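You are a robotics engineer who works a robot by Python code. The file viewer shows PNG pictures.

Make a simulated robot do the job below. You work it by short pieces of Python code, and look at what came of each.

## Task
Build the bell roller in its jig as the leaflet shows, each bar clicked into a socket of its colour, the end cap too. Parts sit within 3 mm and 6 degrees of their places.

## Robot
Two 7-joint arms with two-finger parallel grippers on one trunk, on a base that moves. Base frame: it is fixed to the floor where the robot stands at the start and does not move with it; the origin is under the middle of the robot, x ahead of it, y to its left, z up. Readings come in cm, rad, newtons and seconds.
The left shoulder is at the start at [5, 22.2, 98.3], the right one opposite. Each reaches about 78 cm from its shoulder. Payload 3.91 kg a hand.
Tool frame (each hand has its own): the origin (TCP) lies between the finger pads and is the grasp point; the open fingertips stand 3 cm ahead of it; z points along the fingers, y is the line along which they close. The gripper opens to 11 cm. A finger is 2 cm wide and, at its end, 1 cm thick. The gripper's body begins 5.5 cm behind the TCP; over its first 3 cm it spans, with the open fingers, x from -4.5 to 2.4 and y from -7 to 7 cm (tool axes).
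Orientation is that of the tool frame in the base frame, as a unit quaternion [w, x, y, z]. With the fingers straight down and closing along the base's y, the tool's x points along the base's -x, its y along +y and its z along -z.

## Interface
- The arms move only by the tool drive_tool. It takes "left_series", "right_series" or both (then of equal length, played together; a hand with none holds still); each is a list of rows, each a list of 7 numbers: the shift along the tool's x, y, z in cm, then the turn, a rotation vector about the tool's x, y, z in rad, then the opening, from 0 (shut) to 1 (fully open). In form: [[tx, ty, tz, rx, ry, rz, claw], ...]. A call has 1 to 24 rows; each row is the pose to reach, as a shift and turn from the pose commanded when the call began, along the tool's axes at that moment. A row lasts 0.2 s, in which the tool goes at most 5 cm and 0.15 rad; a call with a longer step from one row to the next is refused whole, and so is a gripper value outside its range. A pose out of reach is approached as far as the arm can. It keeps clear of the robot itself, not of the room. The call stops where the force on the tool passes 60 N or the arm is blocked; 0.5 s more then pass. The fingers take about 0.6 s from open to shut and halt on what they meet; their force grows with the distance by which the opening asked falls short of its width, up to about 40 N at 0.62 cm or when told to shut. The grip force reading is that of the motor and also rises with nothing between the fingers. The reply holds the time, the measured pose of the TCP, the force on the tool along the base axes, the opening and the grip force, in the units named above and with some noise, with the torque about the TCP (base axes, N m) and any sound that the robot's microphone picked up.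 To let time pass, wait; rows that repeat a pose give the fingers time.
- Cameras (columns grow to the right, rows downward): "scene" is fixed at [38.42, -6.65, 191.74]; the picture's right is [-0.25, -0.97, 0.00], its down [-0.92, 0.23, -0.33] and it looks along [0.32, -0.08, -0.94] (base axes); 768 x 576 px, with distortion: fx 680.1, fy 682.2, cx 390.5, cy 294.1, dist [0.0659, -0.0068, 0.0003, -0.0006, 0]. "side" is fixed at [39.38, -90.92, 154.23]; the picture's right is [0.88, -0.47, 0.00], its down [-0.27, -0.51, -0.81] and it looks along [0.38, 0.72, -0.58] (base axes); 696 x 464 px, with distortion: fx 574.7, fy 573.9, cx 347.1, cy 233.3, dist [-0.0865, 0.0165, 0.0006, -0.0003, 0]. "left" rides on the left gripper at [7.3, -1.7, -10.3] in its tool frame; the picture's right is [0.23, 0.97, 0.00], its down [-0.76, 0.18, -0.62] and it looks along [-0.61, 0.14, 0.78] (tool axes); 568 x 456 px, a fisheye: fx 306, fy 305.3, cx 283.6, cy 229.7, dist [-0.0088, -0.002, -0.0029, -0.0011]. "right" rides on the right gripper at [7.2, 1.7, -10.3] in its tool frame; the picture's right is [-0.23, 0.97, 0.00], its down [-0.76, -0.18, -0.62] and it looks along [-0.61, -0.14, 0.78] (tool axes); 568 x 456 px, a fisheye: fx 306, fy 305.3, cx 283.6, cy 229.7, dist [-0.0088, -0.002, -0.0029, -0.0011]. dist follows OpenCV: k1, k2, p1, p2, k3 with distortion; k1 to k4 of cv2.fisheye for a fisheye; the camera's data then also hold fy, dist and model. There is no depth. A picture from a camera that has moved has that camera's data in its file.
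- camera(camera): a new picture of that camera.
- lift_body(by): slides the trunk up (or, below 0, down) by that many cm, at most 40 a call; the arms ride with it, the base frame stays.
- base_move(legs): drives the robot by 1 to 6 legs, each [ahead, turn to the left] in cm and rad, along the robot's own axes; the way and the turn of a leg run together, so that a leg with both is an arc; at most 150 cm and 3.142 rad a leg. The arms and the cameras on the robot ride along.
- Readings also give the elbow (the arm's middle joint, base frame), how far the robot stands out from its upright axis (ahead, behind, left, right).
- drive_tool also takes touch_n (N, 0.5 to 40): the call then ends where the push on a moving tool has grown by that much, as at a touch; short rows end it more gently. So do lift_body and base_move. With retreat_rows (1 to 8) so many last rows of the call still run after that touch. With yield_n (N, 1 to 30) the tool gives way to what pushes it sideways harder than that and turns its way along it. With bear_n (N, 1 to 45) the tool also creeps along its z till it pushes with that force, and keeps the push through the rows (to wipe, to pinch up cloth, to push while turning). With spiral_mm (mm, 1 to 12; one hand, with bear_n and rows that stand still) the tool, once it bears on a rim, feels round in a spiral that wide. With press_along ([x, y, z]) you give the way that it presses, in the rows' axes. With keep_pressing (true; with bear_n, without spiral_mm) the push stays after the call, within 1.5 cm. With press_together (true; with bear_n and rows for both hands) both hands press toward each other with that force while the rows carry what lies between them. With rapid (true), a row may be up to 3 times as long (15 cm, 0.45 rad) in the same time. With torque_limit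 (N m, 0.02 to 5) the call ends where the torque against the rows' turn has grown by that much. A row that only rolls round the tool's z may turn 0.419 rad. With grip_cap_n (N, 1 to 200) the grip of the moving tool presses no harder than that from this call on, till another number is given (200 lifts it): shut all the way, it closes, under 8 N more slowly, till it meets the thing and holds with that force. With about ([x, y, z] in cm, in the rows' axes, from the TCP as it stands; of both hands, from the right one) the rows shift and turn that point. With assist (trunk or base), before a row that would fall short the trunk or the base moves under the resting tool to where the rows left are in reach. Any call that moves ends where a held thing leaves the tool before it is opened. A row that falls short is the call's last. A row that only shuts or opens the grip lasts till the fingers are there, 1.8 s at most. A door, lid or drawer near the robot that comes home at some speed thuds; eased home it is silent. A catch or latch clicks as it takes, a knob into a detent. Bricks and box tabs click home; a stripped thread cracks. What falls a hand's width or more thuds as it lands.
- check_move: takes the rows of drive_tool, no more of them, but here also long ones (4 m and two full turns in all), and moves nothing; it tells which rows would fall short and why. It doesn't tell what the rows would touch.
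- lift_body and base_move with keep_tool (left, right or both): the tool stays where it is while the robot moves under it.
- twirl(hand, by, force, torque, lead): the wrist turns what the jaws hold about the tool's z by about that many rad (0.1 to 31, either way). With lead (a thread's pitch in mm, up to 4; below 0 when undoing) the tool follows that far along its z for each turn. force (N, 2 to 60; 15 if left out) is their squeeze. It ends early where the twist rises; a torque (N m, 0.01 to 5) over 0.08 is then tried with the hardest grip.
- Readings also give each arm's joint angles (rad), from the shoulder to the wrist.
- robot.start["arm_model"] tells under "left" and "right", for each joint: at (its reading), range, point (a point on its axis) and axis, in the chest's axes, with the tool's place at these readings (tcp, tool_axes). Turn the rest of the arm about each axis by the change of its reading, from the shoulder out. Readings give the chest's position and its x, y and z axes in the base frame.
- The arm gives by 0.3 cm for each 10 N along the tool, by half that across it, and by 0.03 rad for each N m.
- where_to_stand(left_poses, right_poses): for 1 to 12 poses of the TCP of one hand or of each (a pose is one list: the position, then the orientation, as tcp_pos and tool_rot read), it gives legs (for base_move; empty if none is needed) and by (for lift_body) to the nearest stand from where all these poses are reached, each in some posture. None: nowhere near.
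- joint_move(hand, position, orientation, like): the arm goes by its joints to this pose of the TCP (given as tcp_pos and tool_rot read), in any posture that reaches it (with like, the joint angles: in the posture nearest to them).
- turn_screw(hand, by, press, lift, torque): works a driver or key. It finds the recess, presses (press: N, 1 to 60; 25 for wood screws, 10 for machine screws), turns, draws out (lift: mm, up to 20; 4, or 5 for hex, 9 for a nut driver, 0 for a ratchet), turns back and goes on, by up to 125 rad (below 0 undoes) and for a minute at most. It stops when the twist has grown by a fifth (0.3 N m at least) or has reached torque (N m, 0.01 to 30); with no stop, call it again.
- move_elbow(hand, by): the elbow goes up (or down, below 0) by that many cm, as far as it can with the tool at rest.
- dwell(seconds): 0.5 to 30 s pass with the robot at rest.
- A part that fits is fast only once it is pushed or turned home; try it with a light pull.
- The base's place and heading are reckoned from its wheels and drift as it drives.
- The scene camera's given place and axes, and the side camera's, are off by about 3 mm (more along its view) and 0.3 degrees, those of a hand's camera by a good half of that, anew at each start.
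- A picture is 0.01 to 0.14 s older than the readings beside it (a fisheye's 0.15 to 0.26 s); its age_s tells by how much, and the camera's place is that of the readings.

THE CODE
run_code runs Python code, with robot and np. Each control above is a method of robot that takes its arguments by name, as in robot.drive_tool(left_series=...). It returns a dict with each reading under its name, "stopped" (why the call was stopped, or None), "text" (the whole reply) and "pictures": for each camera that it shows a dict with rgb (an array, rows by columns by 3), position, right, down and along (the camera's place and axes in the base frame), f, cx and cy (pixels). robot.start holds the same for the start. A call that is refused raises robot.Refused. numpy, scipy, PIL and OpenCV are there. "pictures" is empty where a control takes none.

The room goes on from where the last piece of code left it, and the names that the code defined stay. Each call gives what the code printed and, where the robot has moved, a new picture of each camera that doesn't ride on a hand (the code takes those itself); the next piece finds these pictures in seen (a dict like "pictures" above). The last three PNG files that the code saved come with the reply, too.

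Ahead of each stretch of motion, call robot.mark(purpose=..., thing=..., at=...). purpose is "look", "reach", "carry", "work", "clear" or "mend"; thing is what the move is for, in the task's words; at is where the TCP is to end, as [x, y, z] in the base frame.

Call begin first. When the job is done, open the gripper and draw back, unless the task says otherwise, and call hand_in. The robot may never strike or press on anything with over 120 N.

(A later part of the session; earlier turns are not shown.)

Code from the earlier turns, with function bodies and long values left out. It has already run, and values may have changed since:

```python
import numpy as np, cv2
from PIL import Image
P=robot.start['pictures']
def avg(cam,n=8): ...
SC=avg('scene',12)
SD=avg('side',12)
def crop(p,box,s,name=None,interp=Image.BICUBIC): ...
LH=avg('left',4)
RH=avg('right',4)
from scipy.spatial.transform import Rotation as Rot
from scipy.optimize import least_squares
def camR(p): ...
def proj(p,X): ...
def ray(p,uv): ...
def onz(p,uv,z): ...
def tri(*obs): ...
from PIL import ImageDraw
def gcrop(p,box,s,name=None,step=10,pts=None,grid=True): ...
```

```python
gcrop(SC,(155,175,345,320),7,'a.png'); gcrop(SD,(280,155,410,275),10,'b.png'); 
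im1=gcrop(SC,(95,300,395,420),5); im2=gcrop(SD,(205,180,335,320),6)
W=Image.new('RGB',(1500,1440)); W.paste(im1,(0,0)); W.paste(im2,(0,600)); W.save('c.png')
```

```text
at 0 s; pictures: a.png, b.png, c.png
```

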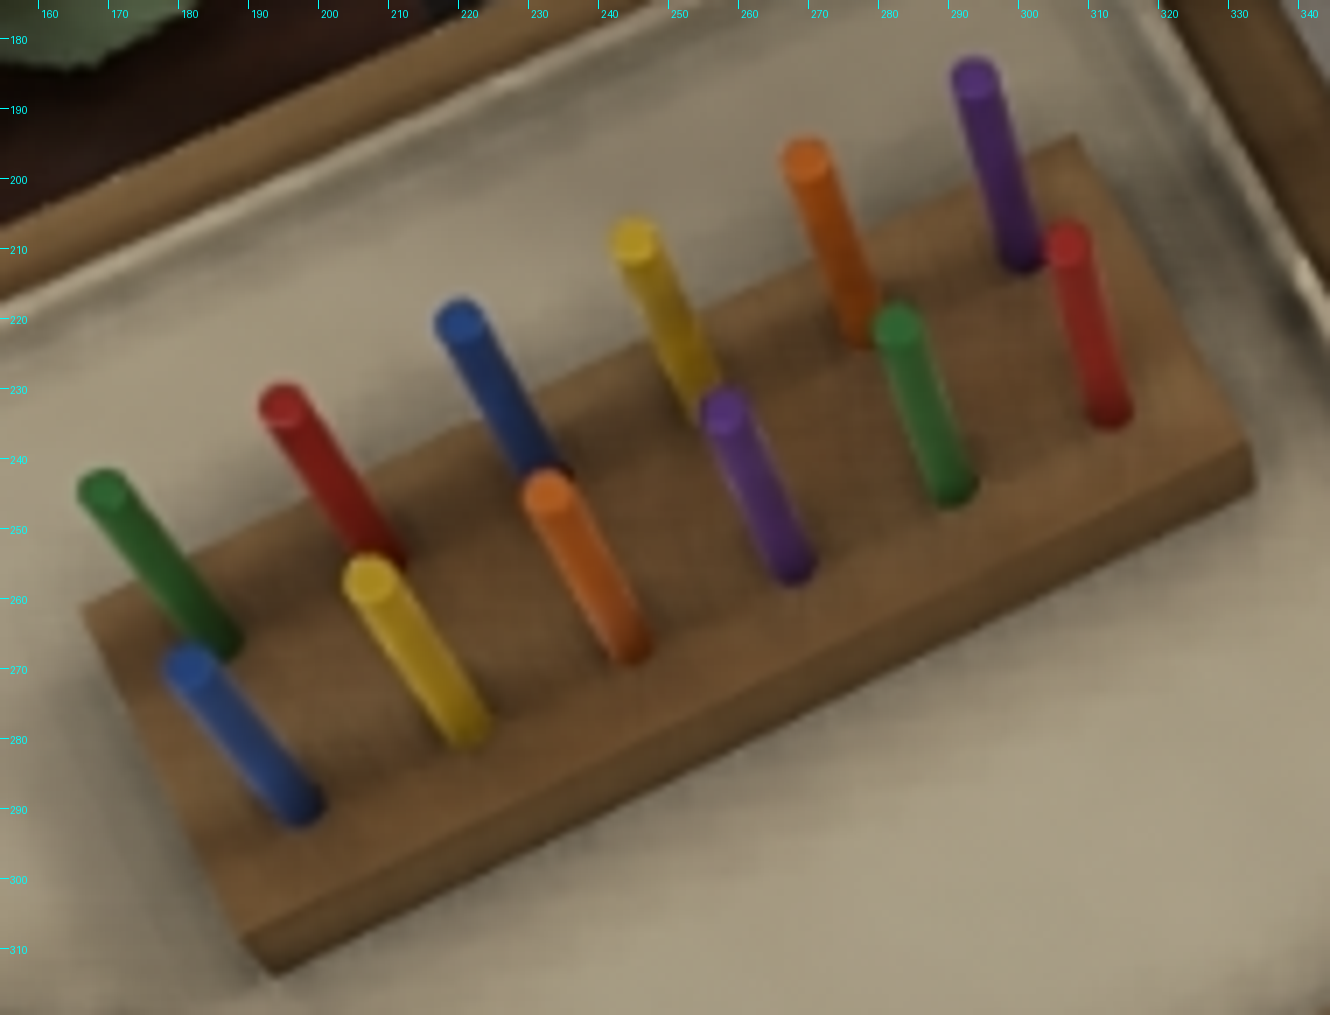

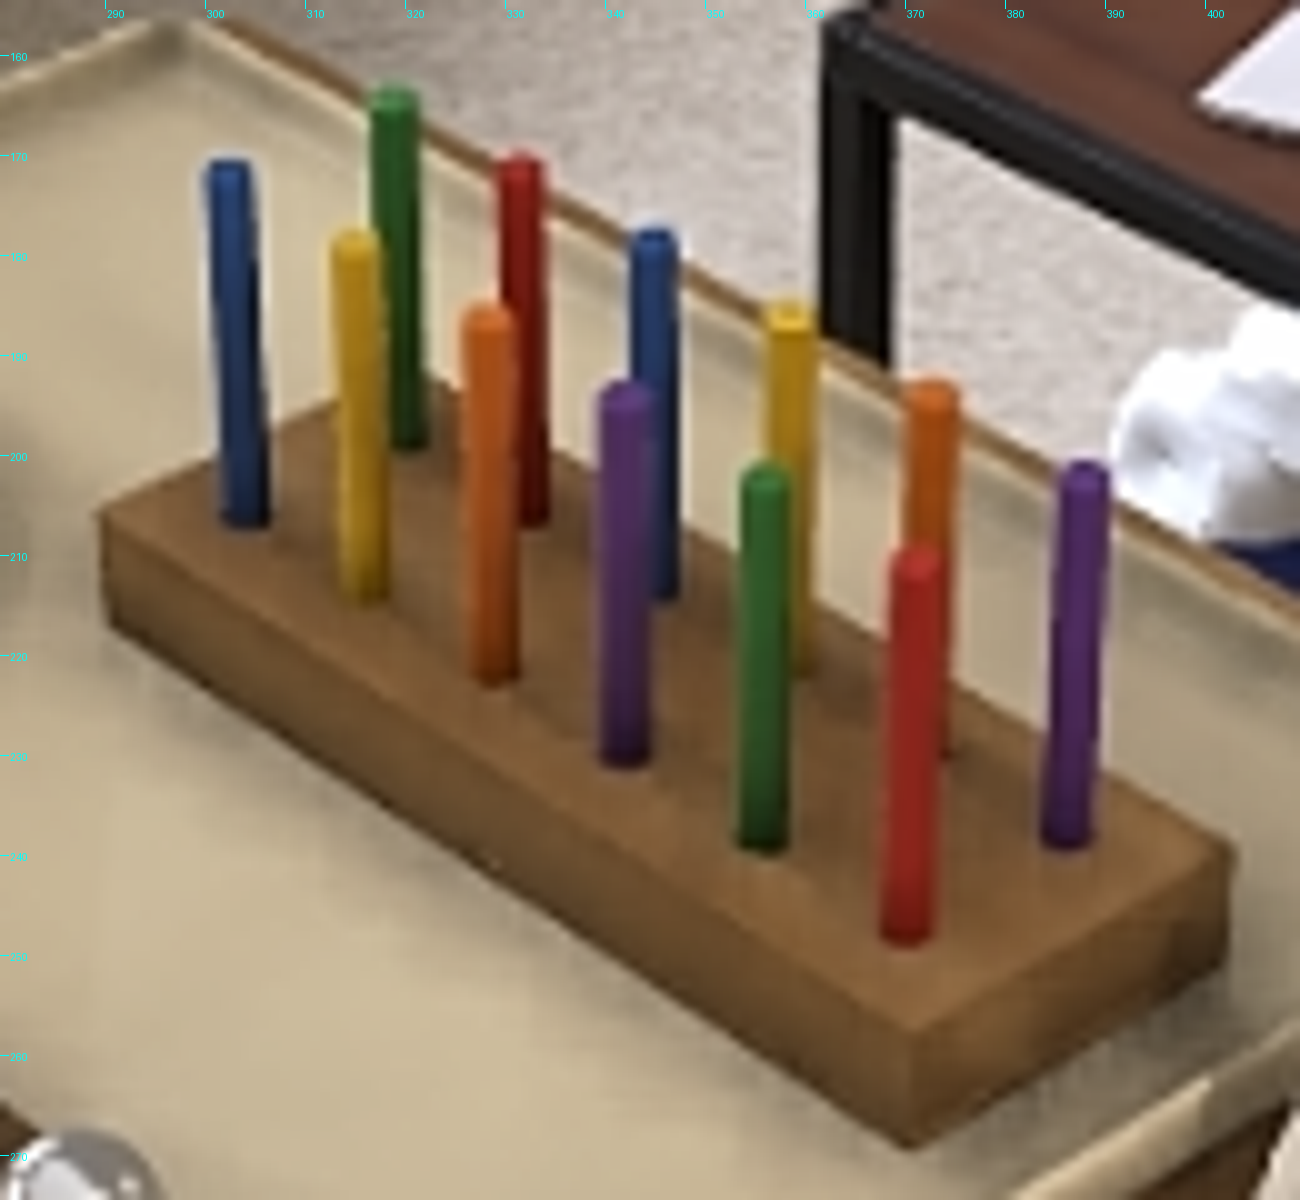

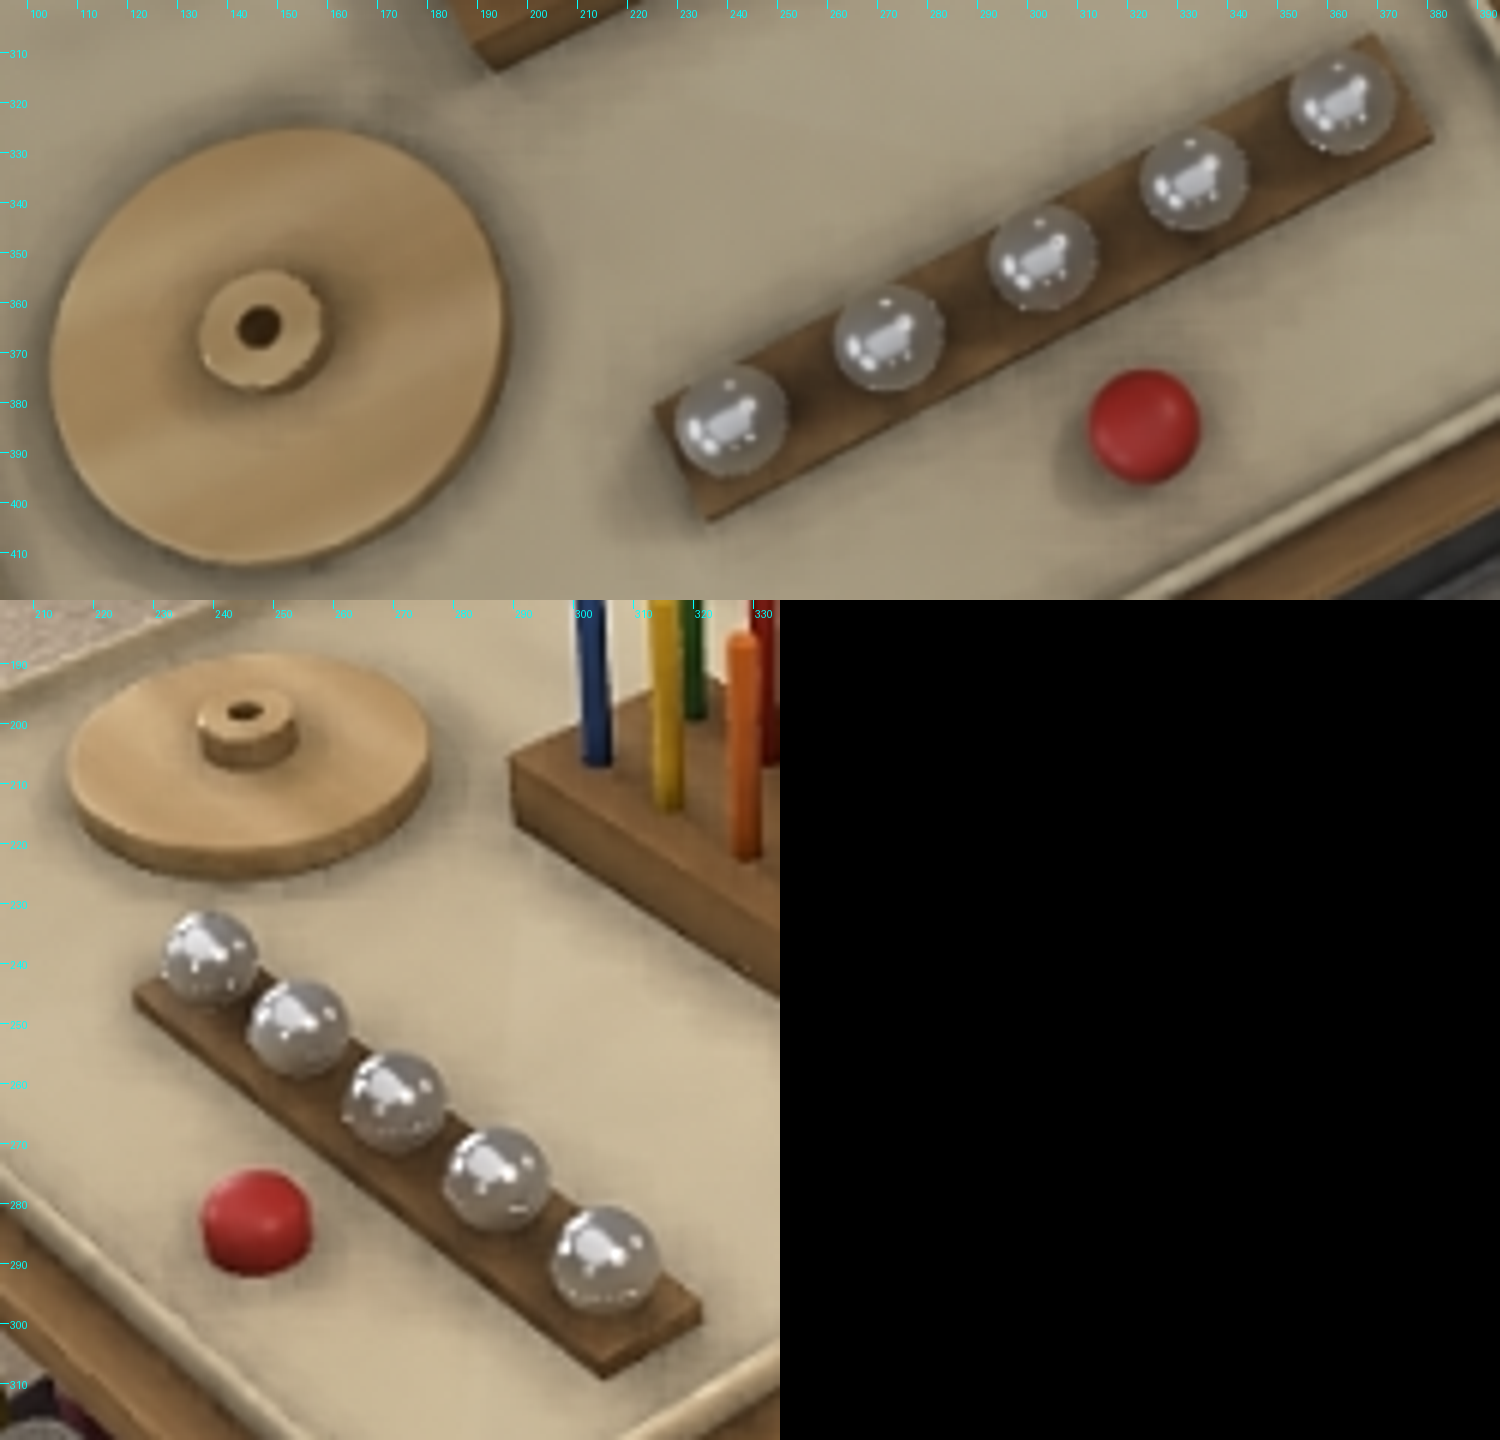

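```python
np.set_printoptions(precision=2,suppress=True,linewidth=160)
def px(box,s,x,y): return np.array([box[0]+x/s-.5,box[1]+y/s-.5])
a=lambda x,y:px((430,165),8,x,y); b=lambda x,y:px((335,290),7,x,y)
F={}
F['Yf']=(a(566,309),b(838,438)); F['Of']=(a(699,309),b(883,529)); F['Rr']=(a(817,373),b(864,622)); F['Pr']=(a(889,479),b(783,692))
F['Br']=(a(897,604),b(658,716)); F['Gr']=(a(834,711),b(531,686)); F['Yn']=(a(717,771),b(436,612)); F['On']=(a(581,769),b(401,518))
F['Rl']=(a(460,703),b(429,429)); F['Pl']=(a(390,594),b(511,368)); F['Bl']=(a(388,470),b(624,347)); F['Gl']=(a(453,367),b(743,373))
F['axle']=(a(766,236),b(694,82))
F['jigNL']=(a(524,1165),b(42,597)); F['jigNR']=(a(1243,778),b(630,1090)); F['jigFR']=(a(728,20),b(1217,555))
F['jigNLb']=(a(512,1198),b(45,665))
a=lambda x,y:px((155,175),7,x,y); b=lambda x,y:px((280,155),10,x,y)
bars={'fG':(a(103,490),b(394,99)),'fR':(a(283,405),b(521,167)),'fB':(a(460,321),b(654,241)),'fY':(a(634,241),b(789,316)),'fO':(a(805,160),b(932,394)),'fP':(a(974,78),b(1085,476)),
'nB':(a(187,667),b(229,171)),'nY':(a(369,578),b(356,244)),'nO':(a(548,494),b(489,318)),'nP':(a(724,410),b(626,396)),'nG':(a(897,326),b(767,477)),'nR':(a(1067,243),b(916,563))}
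F.update(bars)
F['rackNL']=(a(243,937),b(98,513));F['rackNR']=(a(1250,441),b(912,1035));F['rackFR']=(a(1075,133),b(1235,850));F['rackNRb']=(a(1257,488),b(912,1150))
F['nBbase']=(a(300,803),b(246,518));F['nRbase']=(a(1108,408),b(907,930));F['fPbase']=(a(1021,252),b(1067,838))
a=lambda x,y:px((95,300),5,x,y); b=lambda x,y:px((205,180),6,x,y-600)
F['hub']=(a(260,327),b(245,711)); F['disc']=(a(277,345),b(249,751))
for i,(u,v) in enumerate([((732,420),(209,958)),((889,338),(299,1028)),((1043,257),(394,1101)),((1194,178),(496,1178)),((1342,101),(605,1259))]): F['bell%d'%i]=(a(*u),b(*v))
F['cap']=(a(1144,426),b(257,1222))
F['brNR']=(a(1434,136),b(603,1360))
X={}
for k,(u,v) in F.items():
    X[k],e=tri((SC,u),(SD,v)); print(k,X[k],e)
print('table corners',tri((SC,(661,256)),(SD,(653,349)))) 
print(tri((SC,(136,540)),(SD,(135,231))))
for k,uv in dict(NR=(661,256),NL=(136,540),FL=(24,270),lf1=(366,219),lf2=(553,124)).items(): print(k,onz(SC,uv,X['jigNLb'][2]))
print('leaflet top',tri((SC,(313,71)),(SD,(459,150))))
```

```text
Yf [ 87.62 -39.7   80.64] [array([0.03, 0.18]), array([ 0.15, -0.14])]
Of [ 86.84 -42.59  80.63] [array([0.03, 0.33]), array([ 0.29, -0.22])]
Rr [ 84.69 -44.68  80.61] [array([0.03, 0.2 ]), array([ 0.17, -0.16])]
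Pr [ 81.83 -45.44  80.58] [array([0.04, 0.21]), array([ 0.18, -0.16])]
Br [ 78.89 -44.64  80.6 ] [array([0.04, 0.22]), array([ 0.2 , -0.17])]
Gr [ 76.82 -42.51  80.58] [array([0.05, 0.2 ]), array([ 0.18, -0.15])]
Yn [ 76.09 -39.59  80.56] [array([0.05, 0.32]), array([ 0.28, -0.21])]
On [ 76.88 -36.73  80.56] [array([0.05, 0.27]), array([ 0.24, -0.19])]
Rl [ 79.01 -34.61  80.57] [array([0.05, 0.38]), array([ 0.32, -0.23])]
Pl [ 81.89 -33.86  80.6 ] [array([0.04, 0.37]), array([ 0.31, -0.23])]
Bl [ 84.75 -34.66  80.67] [array([0.04, 0.41]), array([ 0.35, -0.25])]
Gl [ 86.84 -36.81  80.66] [array([0.03, 0.28]), array([ 0.24, -0.19])]
axle [ 81.77 -39.71  94.97] [array([0.02, 0.42]), array([ 0.35, -0.26])]
jigNL [ 68.98 -33.29  78.55] [array([0.1 , 0.51]), array([ 0.46, -0.29])]
jigNR [ 73.74 -51.45  78.5 ] [array([0.06, 0.26]), array([ 0.25, -0.19])]
jigFR [ 94.59 -46.09  78.89] [array([0.03, 0.06]), array([ 0.03, -0.08])]
jigNLb [ 68.99 -33.38  76.12] [array([0.09, 0.43]), array([ 0.39, -0.26])]
fG [89.86 17.32 89.07] [array([0.07, 1.19]), array([ 0.71, -0.44])]
fR [90.99 12.97 89.09] [array([0.06, 1.09]), array([ 0.66, -0.42])]
fB [92.15  8.63 89.02] [array([0.05, 1.07]), array([ 0.67, -0.43])]
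fY [93.22  4.3  89.03] [array([0.04, 0.99]), array([ 0.63, -0.41])]
fO [94.34 -0.04 89.03] [array([0.03, 0.92]), array([ 0.59, -0.4 ])]
fP [95.53 -4.39 89.  ] [array([0.02, 0.8 ]), array([ 0.53, -0.37])]
nB [85.06 16.14 88.99] [array([0.08, 1.18]), array([ 0.72, -0.43])]
nY [86.23 11.77 88.96] [array([0.08, 1.22]), array([ 0.76, -0.46])]
nO [87.35  7.41 88.97] [array([0.05, 0.88]), array([ 0.56, -0.36])]
nP [88.47  3.06 88.98] [array([0.04, 0.77]), array([ 0.5 , -0.33])]
nG [89.56 -1.3  89.03] [array([0.04, 0.84]), array([ 0.56, -0.37])]
nR [90.69 -5.64 89.02] [array([0.04, 0.86]), array([ 0.58, -0.39])]
rackNL [82.   17.99 79.48] [array([0.1 , 1.15]), array([ 0.74, -0.42])]
rackNR [88.94 -8.92 79.52] [array([0.05, 0.68]), array([ 0.49, -0.33])]
rackFR [98.64 -6.42 79.42] [array([0.03, 0.77]), array([ 0.53, -0.37])]
rackNRb [89.05 -8.87 76.31] [array([0.05, 0.6 ]), array([ 0.44, -0.3 ])]
nBbase [85.07 16.1  79.5 ] [array([0.11, 1.33]), array([ 0.86, -0.49])]
nRbase [90.75 -5.59 79.45] [array([0.05, 0.75]), array([ 0.53, -0.35])]
fPbase [95.59 -4.33 79.47] [array([0.05, 0.87]), array([ 0.6, -0.4])]
hub [73.88 26.3  79.53] [array([0.13, 1.37]), array([ 0.85, -0.43])]
disc [73.82 26.43 77.5 ] [array([0.09, 1.  ]), array([ 0.63, -0.33])]
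bell0 [67.11 11.87 78.59] [array([0.15, 1.17]), array([ 0.81, -0.41])]
bell1 [68.57  6.27 78.55] [array([0.15, 1.11]), array([ 0.79, -0.41])]
bell2 [70.02  0.66 78.56] [array([0.15, 1.1 ]), array([ 0.81, -0.43])]
bell3 [71.49 -4.95 78.56] [array([0.13, 0.93]), array([ 0.7 , -0.39])]
bell4 [ 72.97 -10.54  78.56] [array([0.09, 0.62]), array([ 0.48, -0.29])]
cap [63.92 -1.36 76.88] [array([0.12, 0.73]), array([ 0.55, -0.3 ])]
brNR [ 71.45 -13.43  77.  ] [array([0.06, 0.37]), array([ 0.29, -0.2 ])]
table corners (array([ 75.76, -62.87, 104.5 ]), [array([ 45.31, -93.16]), array([-135.97,   29.22])])
(array([47.37, 32.97, 74.3 ]), [array([0.29, 2.38]), array([ 1.47, -0.54])])
NR [ 72.18 -66.02  76.12]
NL [47.59 32.36 76.12]
FL [97.89 45.78 76.12]
lf1 [ 92.75 -15.8   76.12]
lf2 [103.39 -56.04  76.12]
leaflet top (array([106.99, -11.68, 101.96]), [array([-0.05,  1.26]), array([ 0.76, -0.58])])
at 0 s; pictures: none, as the robot has not moved
```

```python
gcrop(RH,(200,0,480,80),5,'a.png'); gcrop(LH,(100,0,480,80),4,'b.png')
for uv in [(272,15),(300,15),(375,2),(405,2),(284,0)]: print(uv,onz(RH,uv,5))
TH=np.arctan2(X['fP'][0]-X['fG'][0],-(X['fP'][1]-X['fG'][1])); print(TH)
def Rtool(yaw,tilt):
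    # yaw: heading of the hand, tilt: fingers from straight down toward ahead
    R0=np.array([[-1,0,0],[0,1,0],[0,0,-1.]])
    return Rot.from_euler('z',yaw).as_matrix()@Rot.from_euler('y',-tilt).as_matrix()@R0
def quat(R):
    q=Rot.from_matrix(R).as_quat(); return [float(q[3]),float(q[0]),float(q[1]),float(q[2])]
def Rq(q): return Rot.from_quat([q[1],q[2],q[3],q[0]]).as_matrix()
def pose(p,R): return [float(v) for v in p]+quat(R)
print(Rtool(0,0.5))
for t in (0,0.4,0.7):
  for nm,ps in dict(all=[X['fG'],X['fP'],X['nB'],X['Pr']+[0,0,11],X['Of']+[0,0,15]],one=[X['fG']]).items():
    try:
        r=robot.where_to_stand(right_poses=[pose(p,Rtool(TH,t)) for p in ps]); print(t,nm,r['text'])
    except Exception as e: print(t,e)
```

```text
(272, 15) [ 18.28 -16.91   5.  ]
(300, 15) [20.37 -7.75  5.  ]
(375, 2) [19.14 18.91  5.  ]
(405, 2) [19.69 30.16  5.  ]
(284, 0) [ 13.78 -11.73   5.  ]
0.25556840732496167
[[-0.88  0.    0.48]
 [ 0.    1.    0.  ]
 [-0.48  0.   -0.88]]
0 all legs: [[0.0, -0.644], [37.5, 0.0], [0.0, 2.215]]
by: 10.0
0 one legs: [[0.0, 0.909], [85.51, 0.0], [0.0, -0.909]]
by: 0.0
0.4 all legs: [[0.0, -0.321], [23.72, 0.0], [0.0, 1.368]]
by: 10.0
0.4 one legs: [[22.5, 0.0], [0.0, 1.047]]
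by: 0.0
0.7 all legs: [[0.0, -0.321], [23.72, 0.0], [0.0, 1.368]]
by: 0.0
0.7 one legs: [[15.0, 0.0], [0.0, 1.047]]
by: 0.0
at 0 s; pictures: scene, side, a.png, b.png
```

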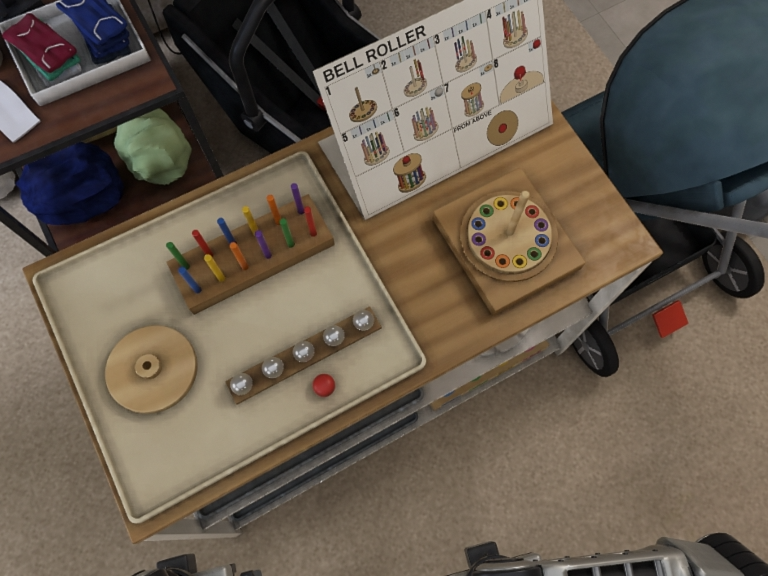

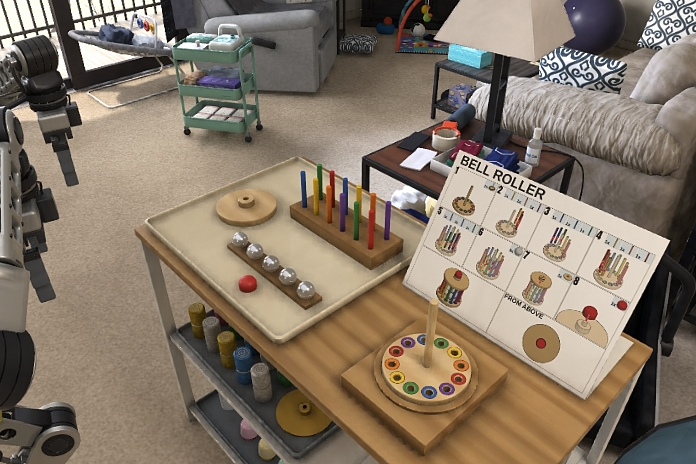

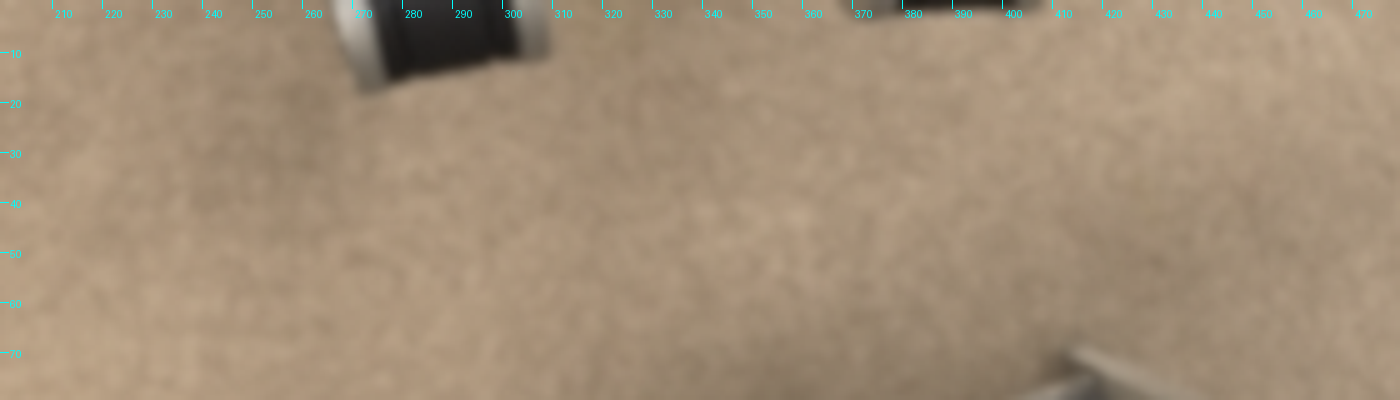

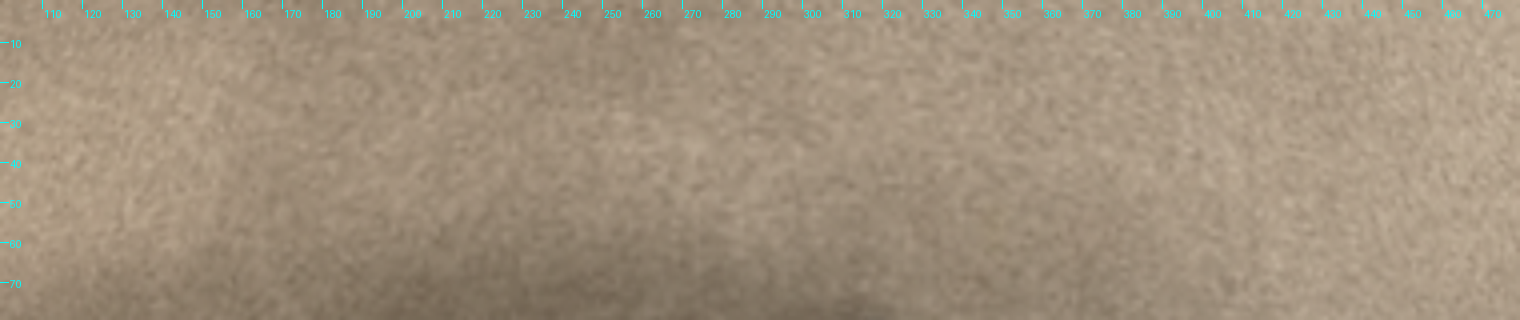

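```python
for uv in [(60,40),(110,2),(150,1),(200,1),(250,1),(330,1),(420,1),(470,10),(520,50)]: print(uv,onz(RH,uv,0),onz(RH,uv,15))
AM=robot.start['arm_model']
def fk(side,q,full=False):
    m=AM[side]; R=np.eye(3); t=np.zeros(3); pts=[]; axs=[]
    for i in range(7):
        a=np.array(m['axis'][i]); a=a/np.linalg.norm(a); p=np.array(m['point'][i])
        pts.append(R@p+t); axs.append(R@a)
        Ri=Rot.from_rotvec(a*(q[i]-m['at'][i])).as_matrix()
        t=t+R@(p-Ri@p); R=R@Ri
    P=R@np.array(m['tcp'])+t; Rt=R@np.array(m['tool_axes']).T
    return (P,Rt,np.array(pts),np.array(axs)) if full else (P,Rt)
def ik(side,P,R,q0,w=0.02):
    rg=np.array(AM[side]['range']); q0=np.clip(q0,rg[:,0]+1e-3,rg[:,1]-1e-3)
    def f(q):
        p,r=fk(side,q); return np.r_[p-P,20*Rot.from_matrix(r@R.T).as_rotvec(),w*(q-q0)]
    s=least_squares(f,q0,bounds=(rg[:,0],rg[:,1])); return s.x,np.linalg.norm(s.fun[:6])
m=AM['right']; pt=np.array(m['point']); print(np.linalg.norm(pt[3]-pt[1]),np.linalg.norm(pt[5]-pt[3]))
q=np.array(m['at']);
for e in (0.035,0.3,0.5,0.7,0.9): 
    q[3]=e; pts=fk('right',q,True)[2]; print(e,np.linalg.norm(pts[5]-pts[1]))
U=np.array([np.cos(TH),np.sin(TH),0]); V=np.array([-np.sin(TH),np.cos(TH),0])
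for k in ['fG','fP','nB','nR','axle','hub','cap','bell0','bell4']: print(k,X[k]@U,X[k]@V)
print(np.array([47.59,32.36,0])@U,np.array([72.18,-66.02,0])@U)
gcrop(SD,(0,0,250,464),3,'a.png',step=50)
```

```text
(60, 40) [  -8.25 -103.51    0.  ] [ -4.21 -91.95  15.  ]
(110, 2) [-10.91 -74.35   0.  ] [ -6.53 -66.56  15.  ]
(150, 1) [ -2.97 -58.32   0.  ] [  0.39 -52.61  15.  ]
(200, 1) [  4.92 -40.26   0.  ] [  7.26 -36.88  15.  ]
(250, 1) [ 10.74 -23.19   0.  ] [ 12.33 -22.01  15.  ]
(330, 1) [16.75  4.11  0.  ] [17.56  1.75 15.  ]
(420, 1) [19.21 38.45  0.  ] [19.7  31.65 15.  ]
(470, 10) [22.24 61.    0.  ] [22.34 51.29 15.  ]
(520, 50) [38.55 88.16  0.  ] [36.54 74.94 15.  ]
29.827468883564357 28.872649687896676
0.035 58.62472245975321
0.3 58.503872765339345
0.5 57.73294759307842
0.7 56.385337469971255
0.9 54.474519370393914
fG 91.32006183175228 -5.95956267840882
fP 91.3200618317523 -28.399743935092143
nB 86.37991689194011 -5.891095237551892
nR 86.31840582661683 -28.3802838484323
axle 69.07463167628859 -59.090308489221734
hub 78.12594073917641 6.769912764833161
cap 61.49875889725182 -17.476456587475745
bell0 67.93259104118492 -5.48456836098044
bell4 67.93337481924557 -28.644641483926627
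54.22472441183225 53.14602440405162
at 0 s; pictures: a.png
```

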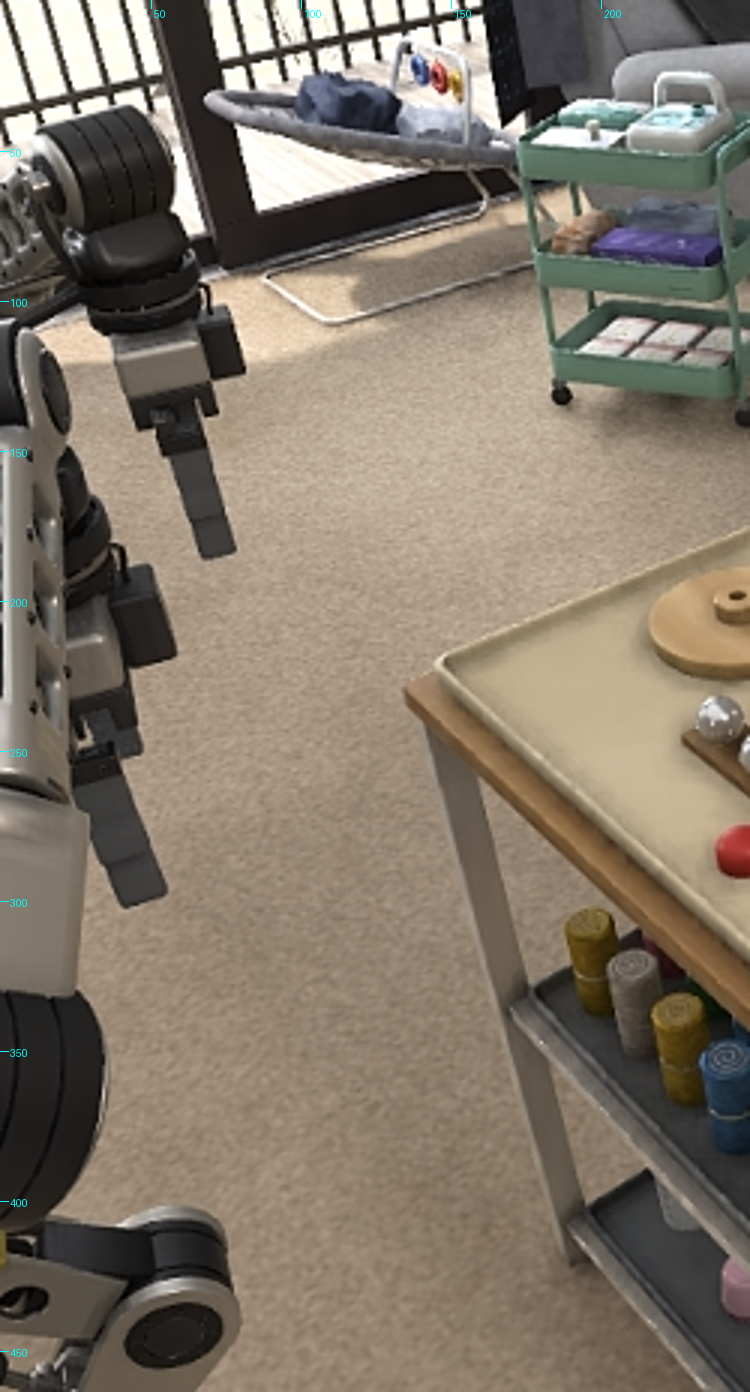

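```python
def Rz(a): return Rot.from_euler('z',a).as_matrix()
C=np.array([28.0,0,115.3]); H=0.74
def chk(name,P,yaw):
    Pc=Rz(H).T@(np.array(P)-C); R=Rz(H).T@Rtool(np.radians(yaw),0)
    q,e=ik('right',Pc,R,np.array([1.6,0.8,-1.0,1.2,-0.8,1.6,-0.8]))
    print(name,'err %.2f'%e,q,'wrist dist %.1f'%np.linalg.norm(Pc+[0,0,19]-[5,-22.2,0]))
for k in ['fG','fP','nB','nR']:
    chk(k,X[k],-75); chk(k+'up',X[k]+[0,0,15],-75)
for k,y in [('Yf',-90),('Of',-120),('Pr',-160),('Br',-50),('Yn',-90),('Pl',-160)]:
    chk(k,X[k]+[0,0,11],y); chk(k+'up',X[k]+[0,0,27],y)
chk('hub',X['hub']+[0,0,1.5],-30); chk('hubup',X['hub']+[0,0,23],-30); chk('cap',X['cap']+[0,0,2.5],-75); chk('capup',X['cap']+[0,0,23],-75); chk('bell4',X['bell4']+[0,0,2],-75);chk('bell4up',X['bell4']+[0,0,20],-75)
```

```text
fG err 0.00 [ 1.44  0.62 -1.59  1.   -1.61  1.44 -0.7 ] wrist dist 53.3
fGup err 0.00 [ 1.7   0.61 -1.54  1.   -1.54  1.72 -0.71] wrist dist 53.4
fP err 0.00 [ 1.32  1.16 -1.45  1.23 -1.63  1.43 -1.02] wrist dist 50.2
fPup err 0.00 [ 1.62  1.15 -1.37  1.23 -1.64  1.81 -1.03] wrist dist 50.2
nB err 0.00 [ 1.4   0.74 -1.54  1.32 -1.67  1.46 -0.51] wrist dist 48.8
nBup err 0.00 [ 1.67  0.73 -1.47  1.31 -1.54  1.75 -0.5 ] wrist dist 48.8
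nR err 0.00 [ 1.25  1.31 -1.41  1.52 -1.65  1.42 -0.88] wrist dist 45.2
nRup err 0.00 [ 1.53  1.3  -1.27  1.52 -1.6   1.84 -0.88] wrist dist 45.3
Yf err 0.00 [ 1.23  1.94 -1.58  1.3  -1.36  1.29 -1.5 ] wrist dist 49.1
Yfup err 0.00 [ 1.28  1.93 -1.04  1.23 -1.56  1.84 -1.5 ] wrist dist 50.2
Of err 0.00 [ 1.21  1.96 -1.61  1.23 -1.31  1.28 -1.07] wrist dist 50.1
Ofup err 0.00 [ 1.25  1.96 -1.05  1.16 -1.54  1.82 -1.07] wrist dist 51.2
Pr err 0.00 [ 1.2   2.12 -1.67  1.36 -1.28  1.21 -0.43] wrist dist 48.1
Prup err 0.00 [ 1.27  2.15 -1.15  1.3  -1.46  1.78 -0.42] wrist dist 49.1
Br err 0.00 [ 1.35  2.23 -1.7   1.51 -1.41  1.27 -2.28] wrist dist 45.4
Brup err 0.00 [ 1.39  2.23 -1.18  1.45 -1.49  1.83 -2.28] wrist dist 46.5
Yn err 0.00 [ 1.3   2.32 -1.69  1.78 -1.45  1.23 -1.39] wrist dist 39.9
Ynup err 0.00 [ 1.47  2.31 -1.18  1.72 -1.45  1.87 -1.39] wrist dist 41.2
Pl err 0.00 [ 1.2   2.1  -1.57  1.72 -1.43  1.23 -0.01] wrist dist 41.2
Plup err 0.00 [ 1.37  2.1  -1.12  1.66 -1.44  1.83 -0.  ] wrist dist 42.5
hub err 0.00 [ 1.32  0.38 -1.68  1.23 -1.73  1.3  -1.  ] wrist dist 50.2
hubup err 0.00 [ 1.67  0.44 -1.52  1.35 -1.51  1.68 -0.96] wrist dist 48.2
cap err 0.00 [ 0.85  1.24 -1.53  2.33 -2.2   1.28  0.08] wrist dist 26.8
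capup err 0.57 [ 2.15  1.34 -2.01  2.51 -1.37  1.55  0.05] wrist dist 21.1
bell4 err 0.00 [ 0.99  1.6  -1.63  2.18 -1.96  1.05 -0.42] wrist dist 30.8
bell4up err 0.00 [ 1.35  1.79 -1.28  2.34 -1.49  1.59 -0.53] wrist dist 26.5
at 0 s; pictures: none, as the robot has not moved
```

```python
robot.mark(purpose="reach",thing="yellow bar",at=[93.2,4.3,89.0])
r=robot.lift_body(by=17); print(r['text'])
SD1=avg('side',2); RH1=avg('right',2)
gcrop(SD1,(0,0,250,464),3,'a.png',step=50); gcrop(RH1,(0,0,568,456),2,'b.png',step=50)
```

```text
t: 2.6
left_tcp_pos: [37.17, 15.88, 122.07]
left_tool_rot: [0.0, -0.001, 1.0, 0.001]
left_force: [0.3, 0.0, 0.6]
left_moment: [0.0, -0.01, 0.01]
left_gripper_width: 10.98
left_grip_force: 0.1
left_joint angles: [2.091, 0.668, -1.361, 1.702, -1.051, 2.011, -1.943]
left_elbow: [26.12, 39.07, 127.95]
right_tcp_pos: [30.17, -15.82, 122.47]
right_tool_rot: [0.0, -0.001, 1.0, 0.0]
right_force: [-0.2, -0.1, -0.2]
right_moment: [-0.01, 0.01, 0.0]
right_gripper_width: 10.98
right_grip_force: 0.1
right_joint angles: [2.128, 0.735, -1.269, 1.916, -0.89, 2.009, -1.737]
right_elbow: [24.64, -40.98, 128.01]
trunk travel left (down, up): [-39.5, 8.7]
robot x, y, heading: [0.03, 0.06, -0.004]
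stands out: [41.6, 29.3, 45.8, 47.3]
chest position: [0.09, 0.02, 115.16]
chest axes: [[1.0, 0.0, -0.0001], [0.0, 1.0, 0.0], [0.0001, 0.0, 1.0]]
at 3 s; pictures: scene, side, a.png, b.png
```

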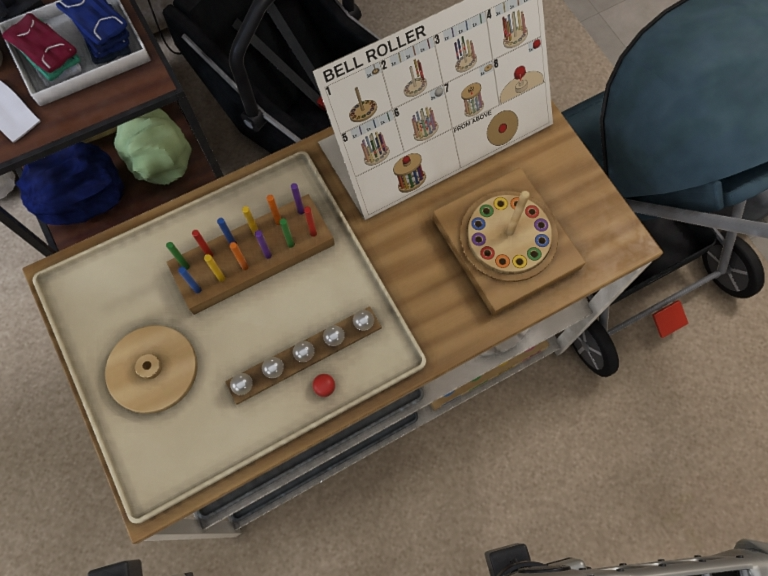

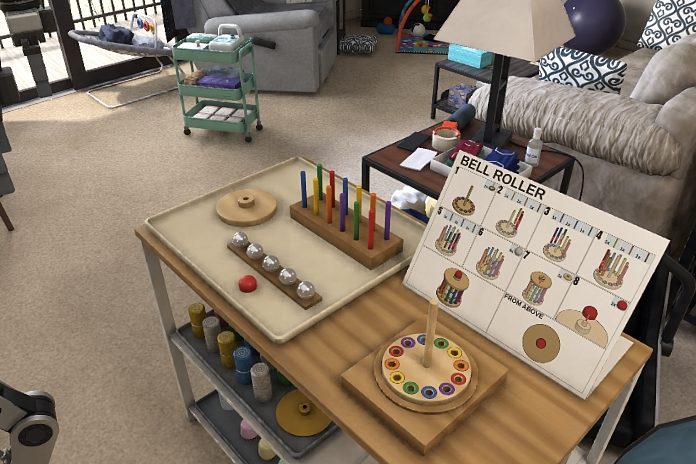

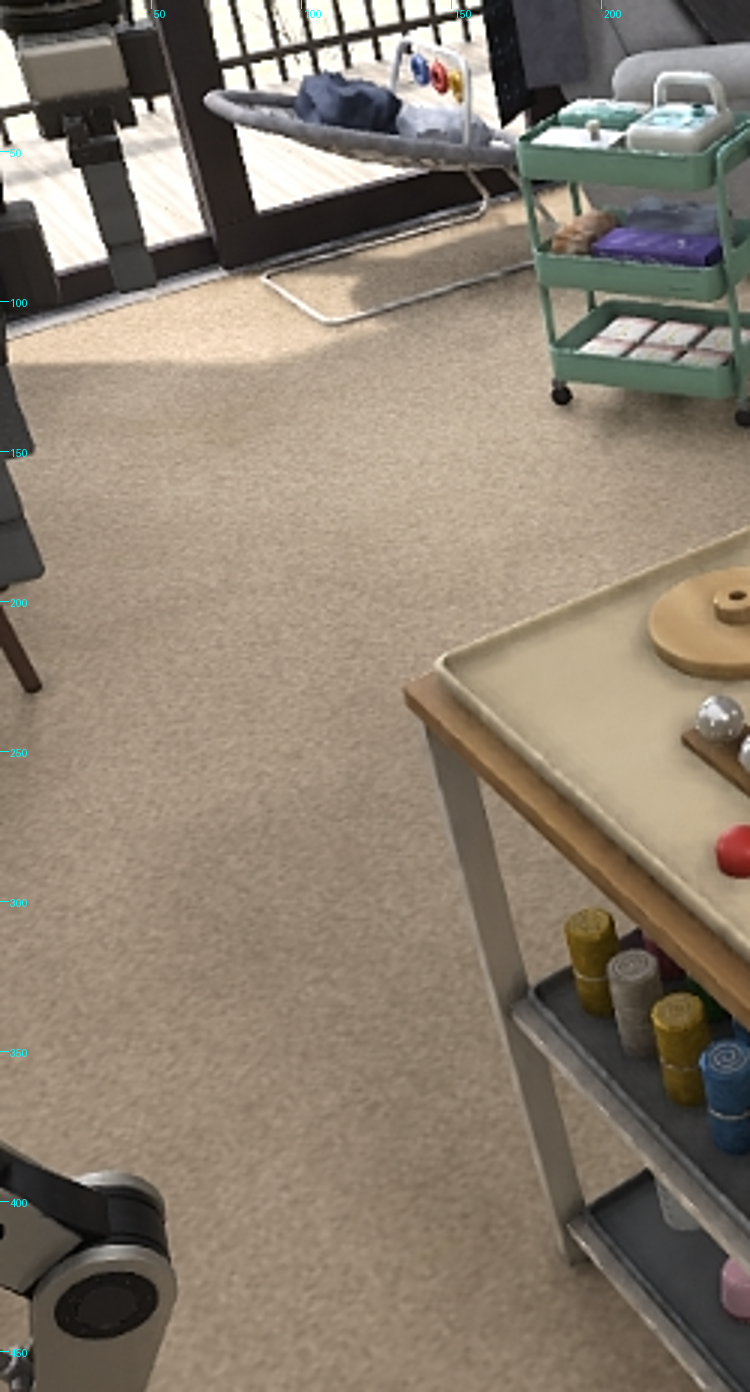

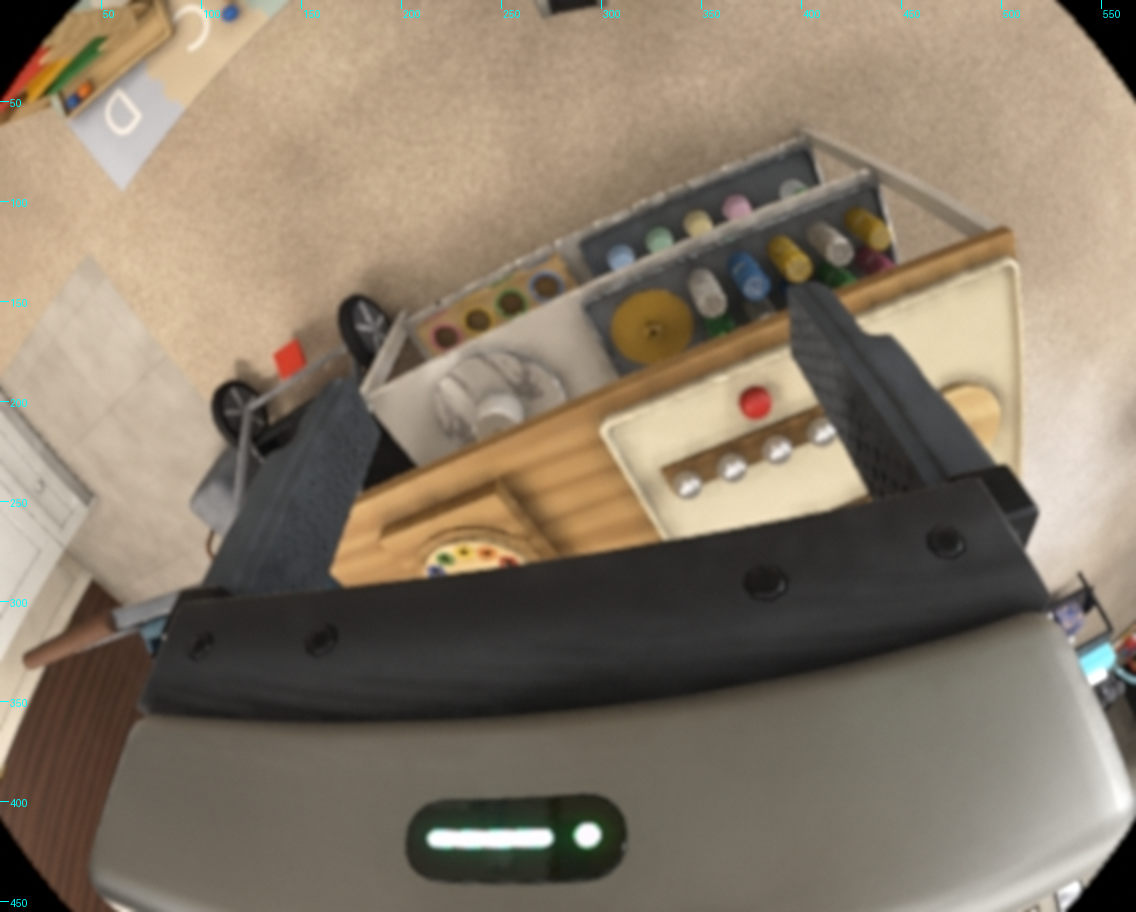

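```python
for uv in [(273,7),(298,3)]: print([onz(RH1,uv,z) for z in (40,50)])
def ony(p,uv,y):
    v=ray(p,uv)[0]; return p['position']+v*(y-p['position'][1])/v[1]
for y in (-17,9): print('now',ony(SD1,(58,433),y),'before',ony(SD,(80,443),y))
Xl,e=tri((SD1,(191,419)),(RH1,(402,65))); print('leg foot',Xl,Xl@U,Xl@V,e)
Xl,e=tri((SD1,(171,335)),(RH1,(436,85))); print('mid shelf',Xl,Xl@U,Xl@V,e)
Xl,e=tri((SD1,(135,230)),(RH1,(504,115))); print('top',Xl,Xl@U,Xl@V,e)
# finger profile from the hand picture (plane tool x=+1)
Rt=Rq(r['right_tool_rot']); Pt=np.array(r['right_tcp_pos'])
def intool(p,uv,Pt,Rt,ax,val):
    o=Rt.T@(p['position']-Pt); v=Rt.T@ray(p,uv)[0]; return o+v*(val-o[ax])/v[ax]
for uv in [(394,142),(411,143),(432,167),(444,168),(490,236),(461,243),(400,156)]: print(uv,intool(RH1,uv,Pt,Rt,0,1.0))
```

```text
[array([ 16.57, -15.56,  40.  ]), array([ 17.25, -15.4 ,  50.  ])]
[array([16.91, -8.46, 40.  ]), array([17.56, -9.07, 50.  ])]
now [ 22.96 -17.    71.26] before [ 25.4 -17.   66.8]
now [17.18  9.   42.08] before [20.49  9.   36.04]
leg foot [48.48 34.04 -1.96] 55.51136871979732 20.68260198761958 [array([-0.39,  0.25]), array([0.09, 0.33])]
mid shelf [48.71 31.14 39.  ] 55.00229714506782 17.817151808237305 [array([-1.05,  0.99]), array([0.5, 1.1])]
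top [46.93 32.82 74.52] 53.70280989078836 19.89494311880911 [array([-0.41,  0.53]), array([0.34, 0.66])]
(394, 142) [1.   5.75 2.73]
(411, 143) [1.   6.5  2.33]
(432, 167) [ 1.    6.5  -0.17]
(444, 168) [ 1.    6.96 -0.4 ]
(490, 236) [ 1.    6.68 -4.65]
(461, 243) [ 1.    5.61 -4.66]
(400, 156) [1.   5.54 1.2 ]
at 3 s; pictures: none, as the robot has not moved
```

```python
r=robot.base_move(legs=[[18,0],[13,0.504]]); print(r['text'])
LAST=r
RH2=avg('right',4); LH2=avg('left',4)
gcrop(RH2,(0,0,568,456),2,'b.png',step=50,pts=proj(RH2,[X[k] for k in X]))
gcrop(LH2,(0,0,568,456),2,'a.png',step=50,pts=proj(LH2,[X[k] for k in X]))
```

```text
t: 8.8
left_tcp_pos: [56.18, 26.76, 122.17]
left_tool_rot: [0.0, -0.145, 0.989, 0.0]
left_force: [-0.3, -0.9, 0.7]
left_moment: [0.0, -0.02, -0.01]
left_gripper_width: 10.98
left_grip_force: 0.0
left_joint angles: [2.091, 0.667, -1.361, 1.7, -1.051, 2.011, -1.943]
left_elbow: [39.03, 45.97, 127.96]
right_tcp_pos: [58.68, -5.53, 122.58]
right_tool_rot: [0.0, -0.144, 0.99, 0.0]
right_force: [-0.6, 0.2, -0.3]
right_moment: [0.0, -0.01, 0.02]
right_gripper_width: 10.98
right_grip_force: 0.1
right_joint angles: [2.129, 0.735, -1.267, 1.915, -0.89, 2.009, -1.738]
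right_elbow: [60.55, -31.13, 128.29]
trunk travel left (down, up): [-39.5, 8.8]
robot x, y, heading: [24.88, 0.81, 0.288]
stands out: [41.6, 29.3, 45.8, 47.3]
chest position: [25.22, 0.85, 115.38]
chest axes: [[0.9583, 0.2856, 0.0], [-0.2856, 0.9583, 0.0], [0.0, 0.0, 1.0]]
stops so far: 1
stopped in leg 2: the robot was blocked (the scanner: something stands in the base's way); the commanded pose is now the measured one
at 9 s; pictures: scene, side, b.png, a.png
```

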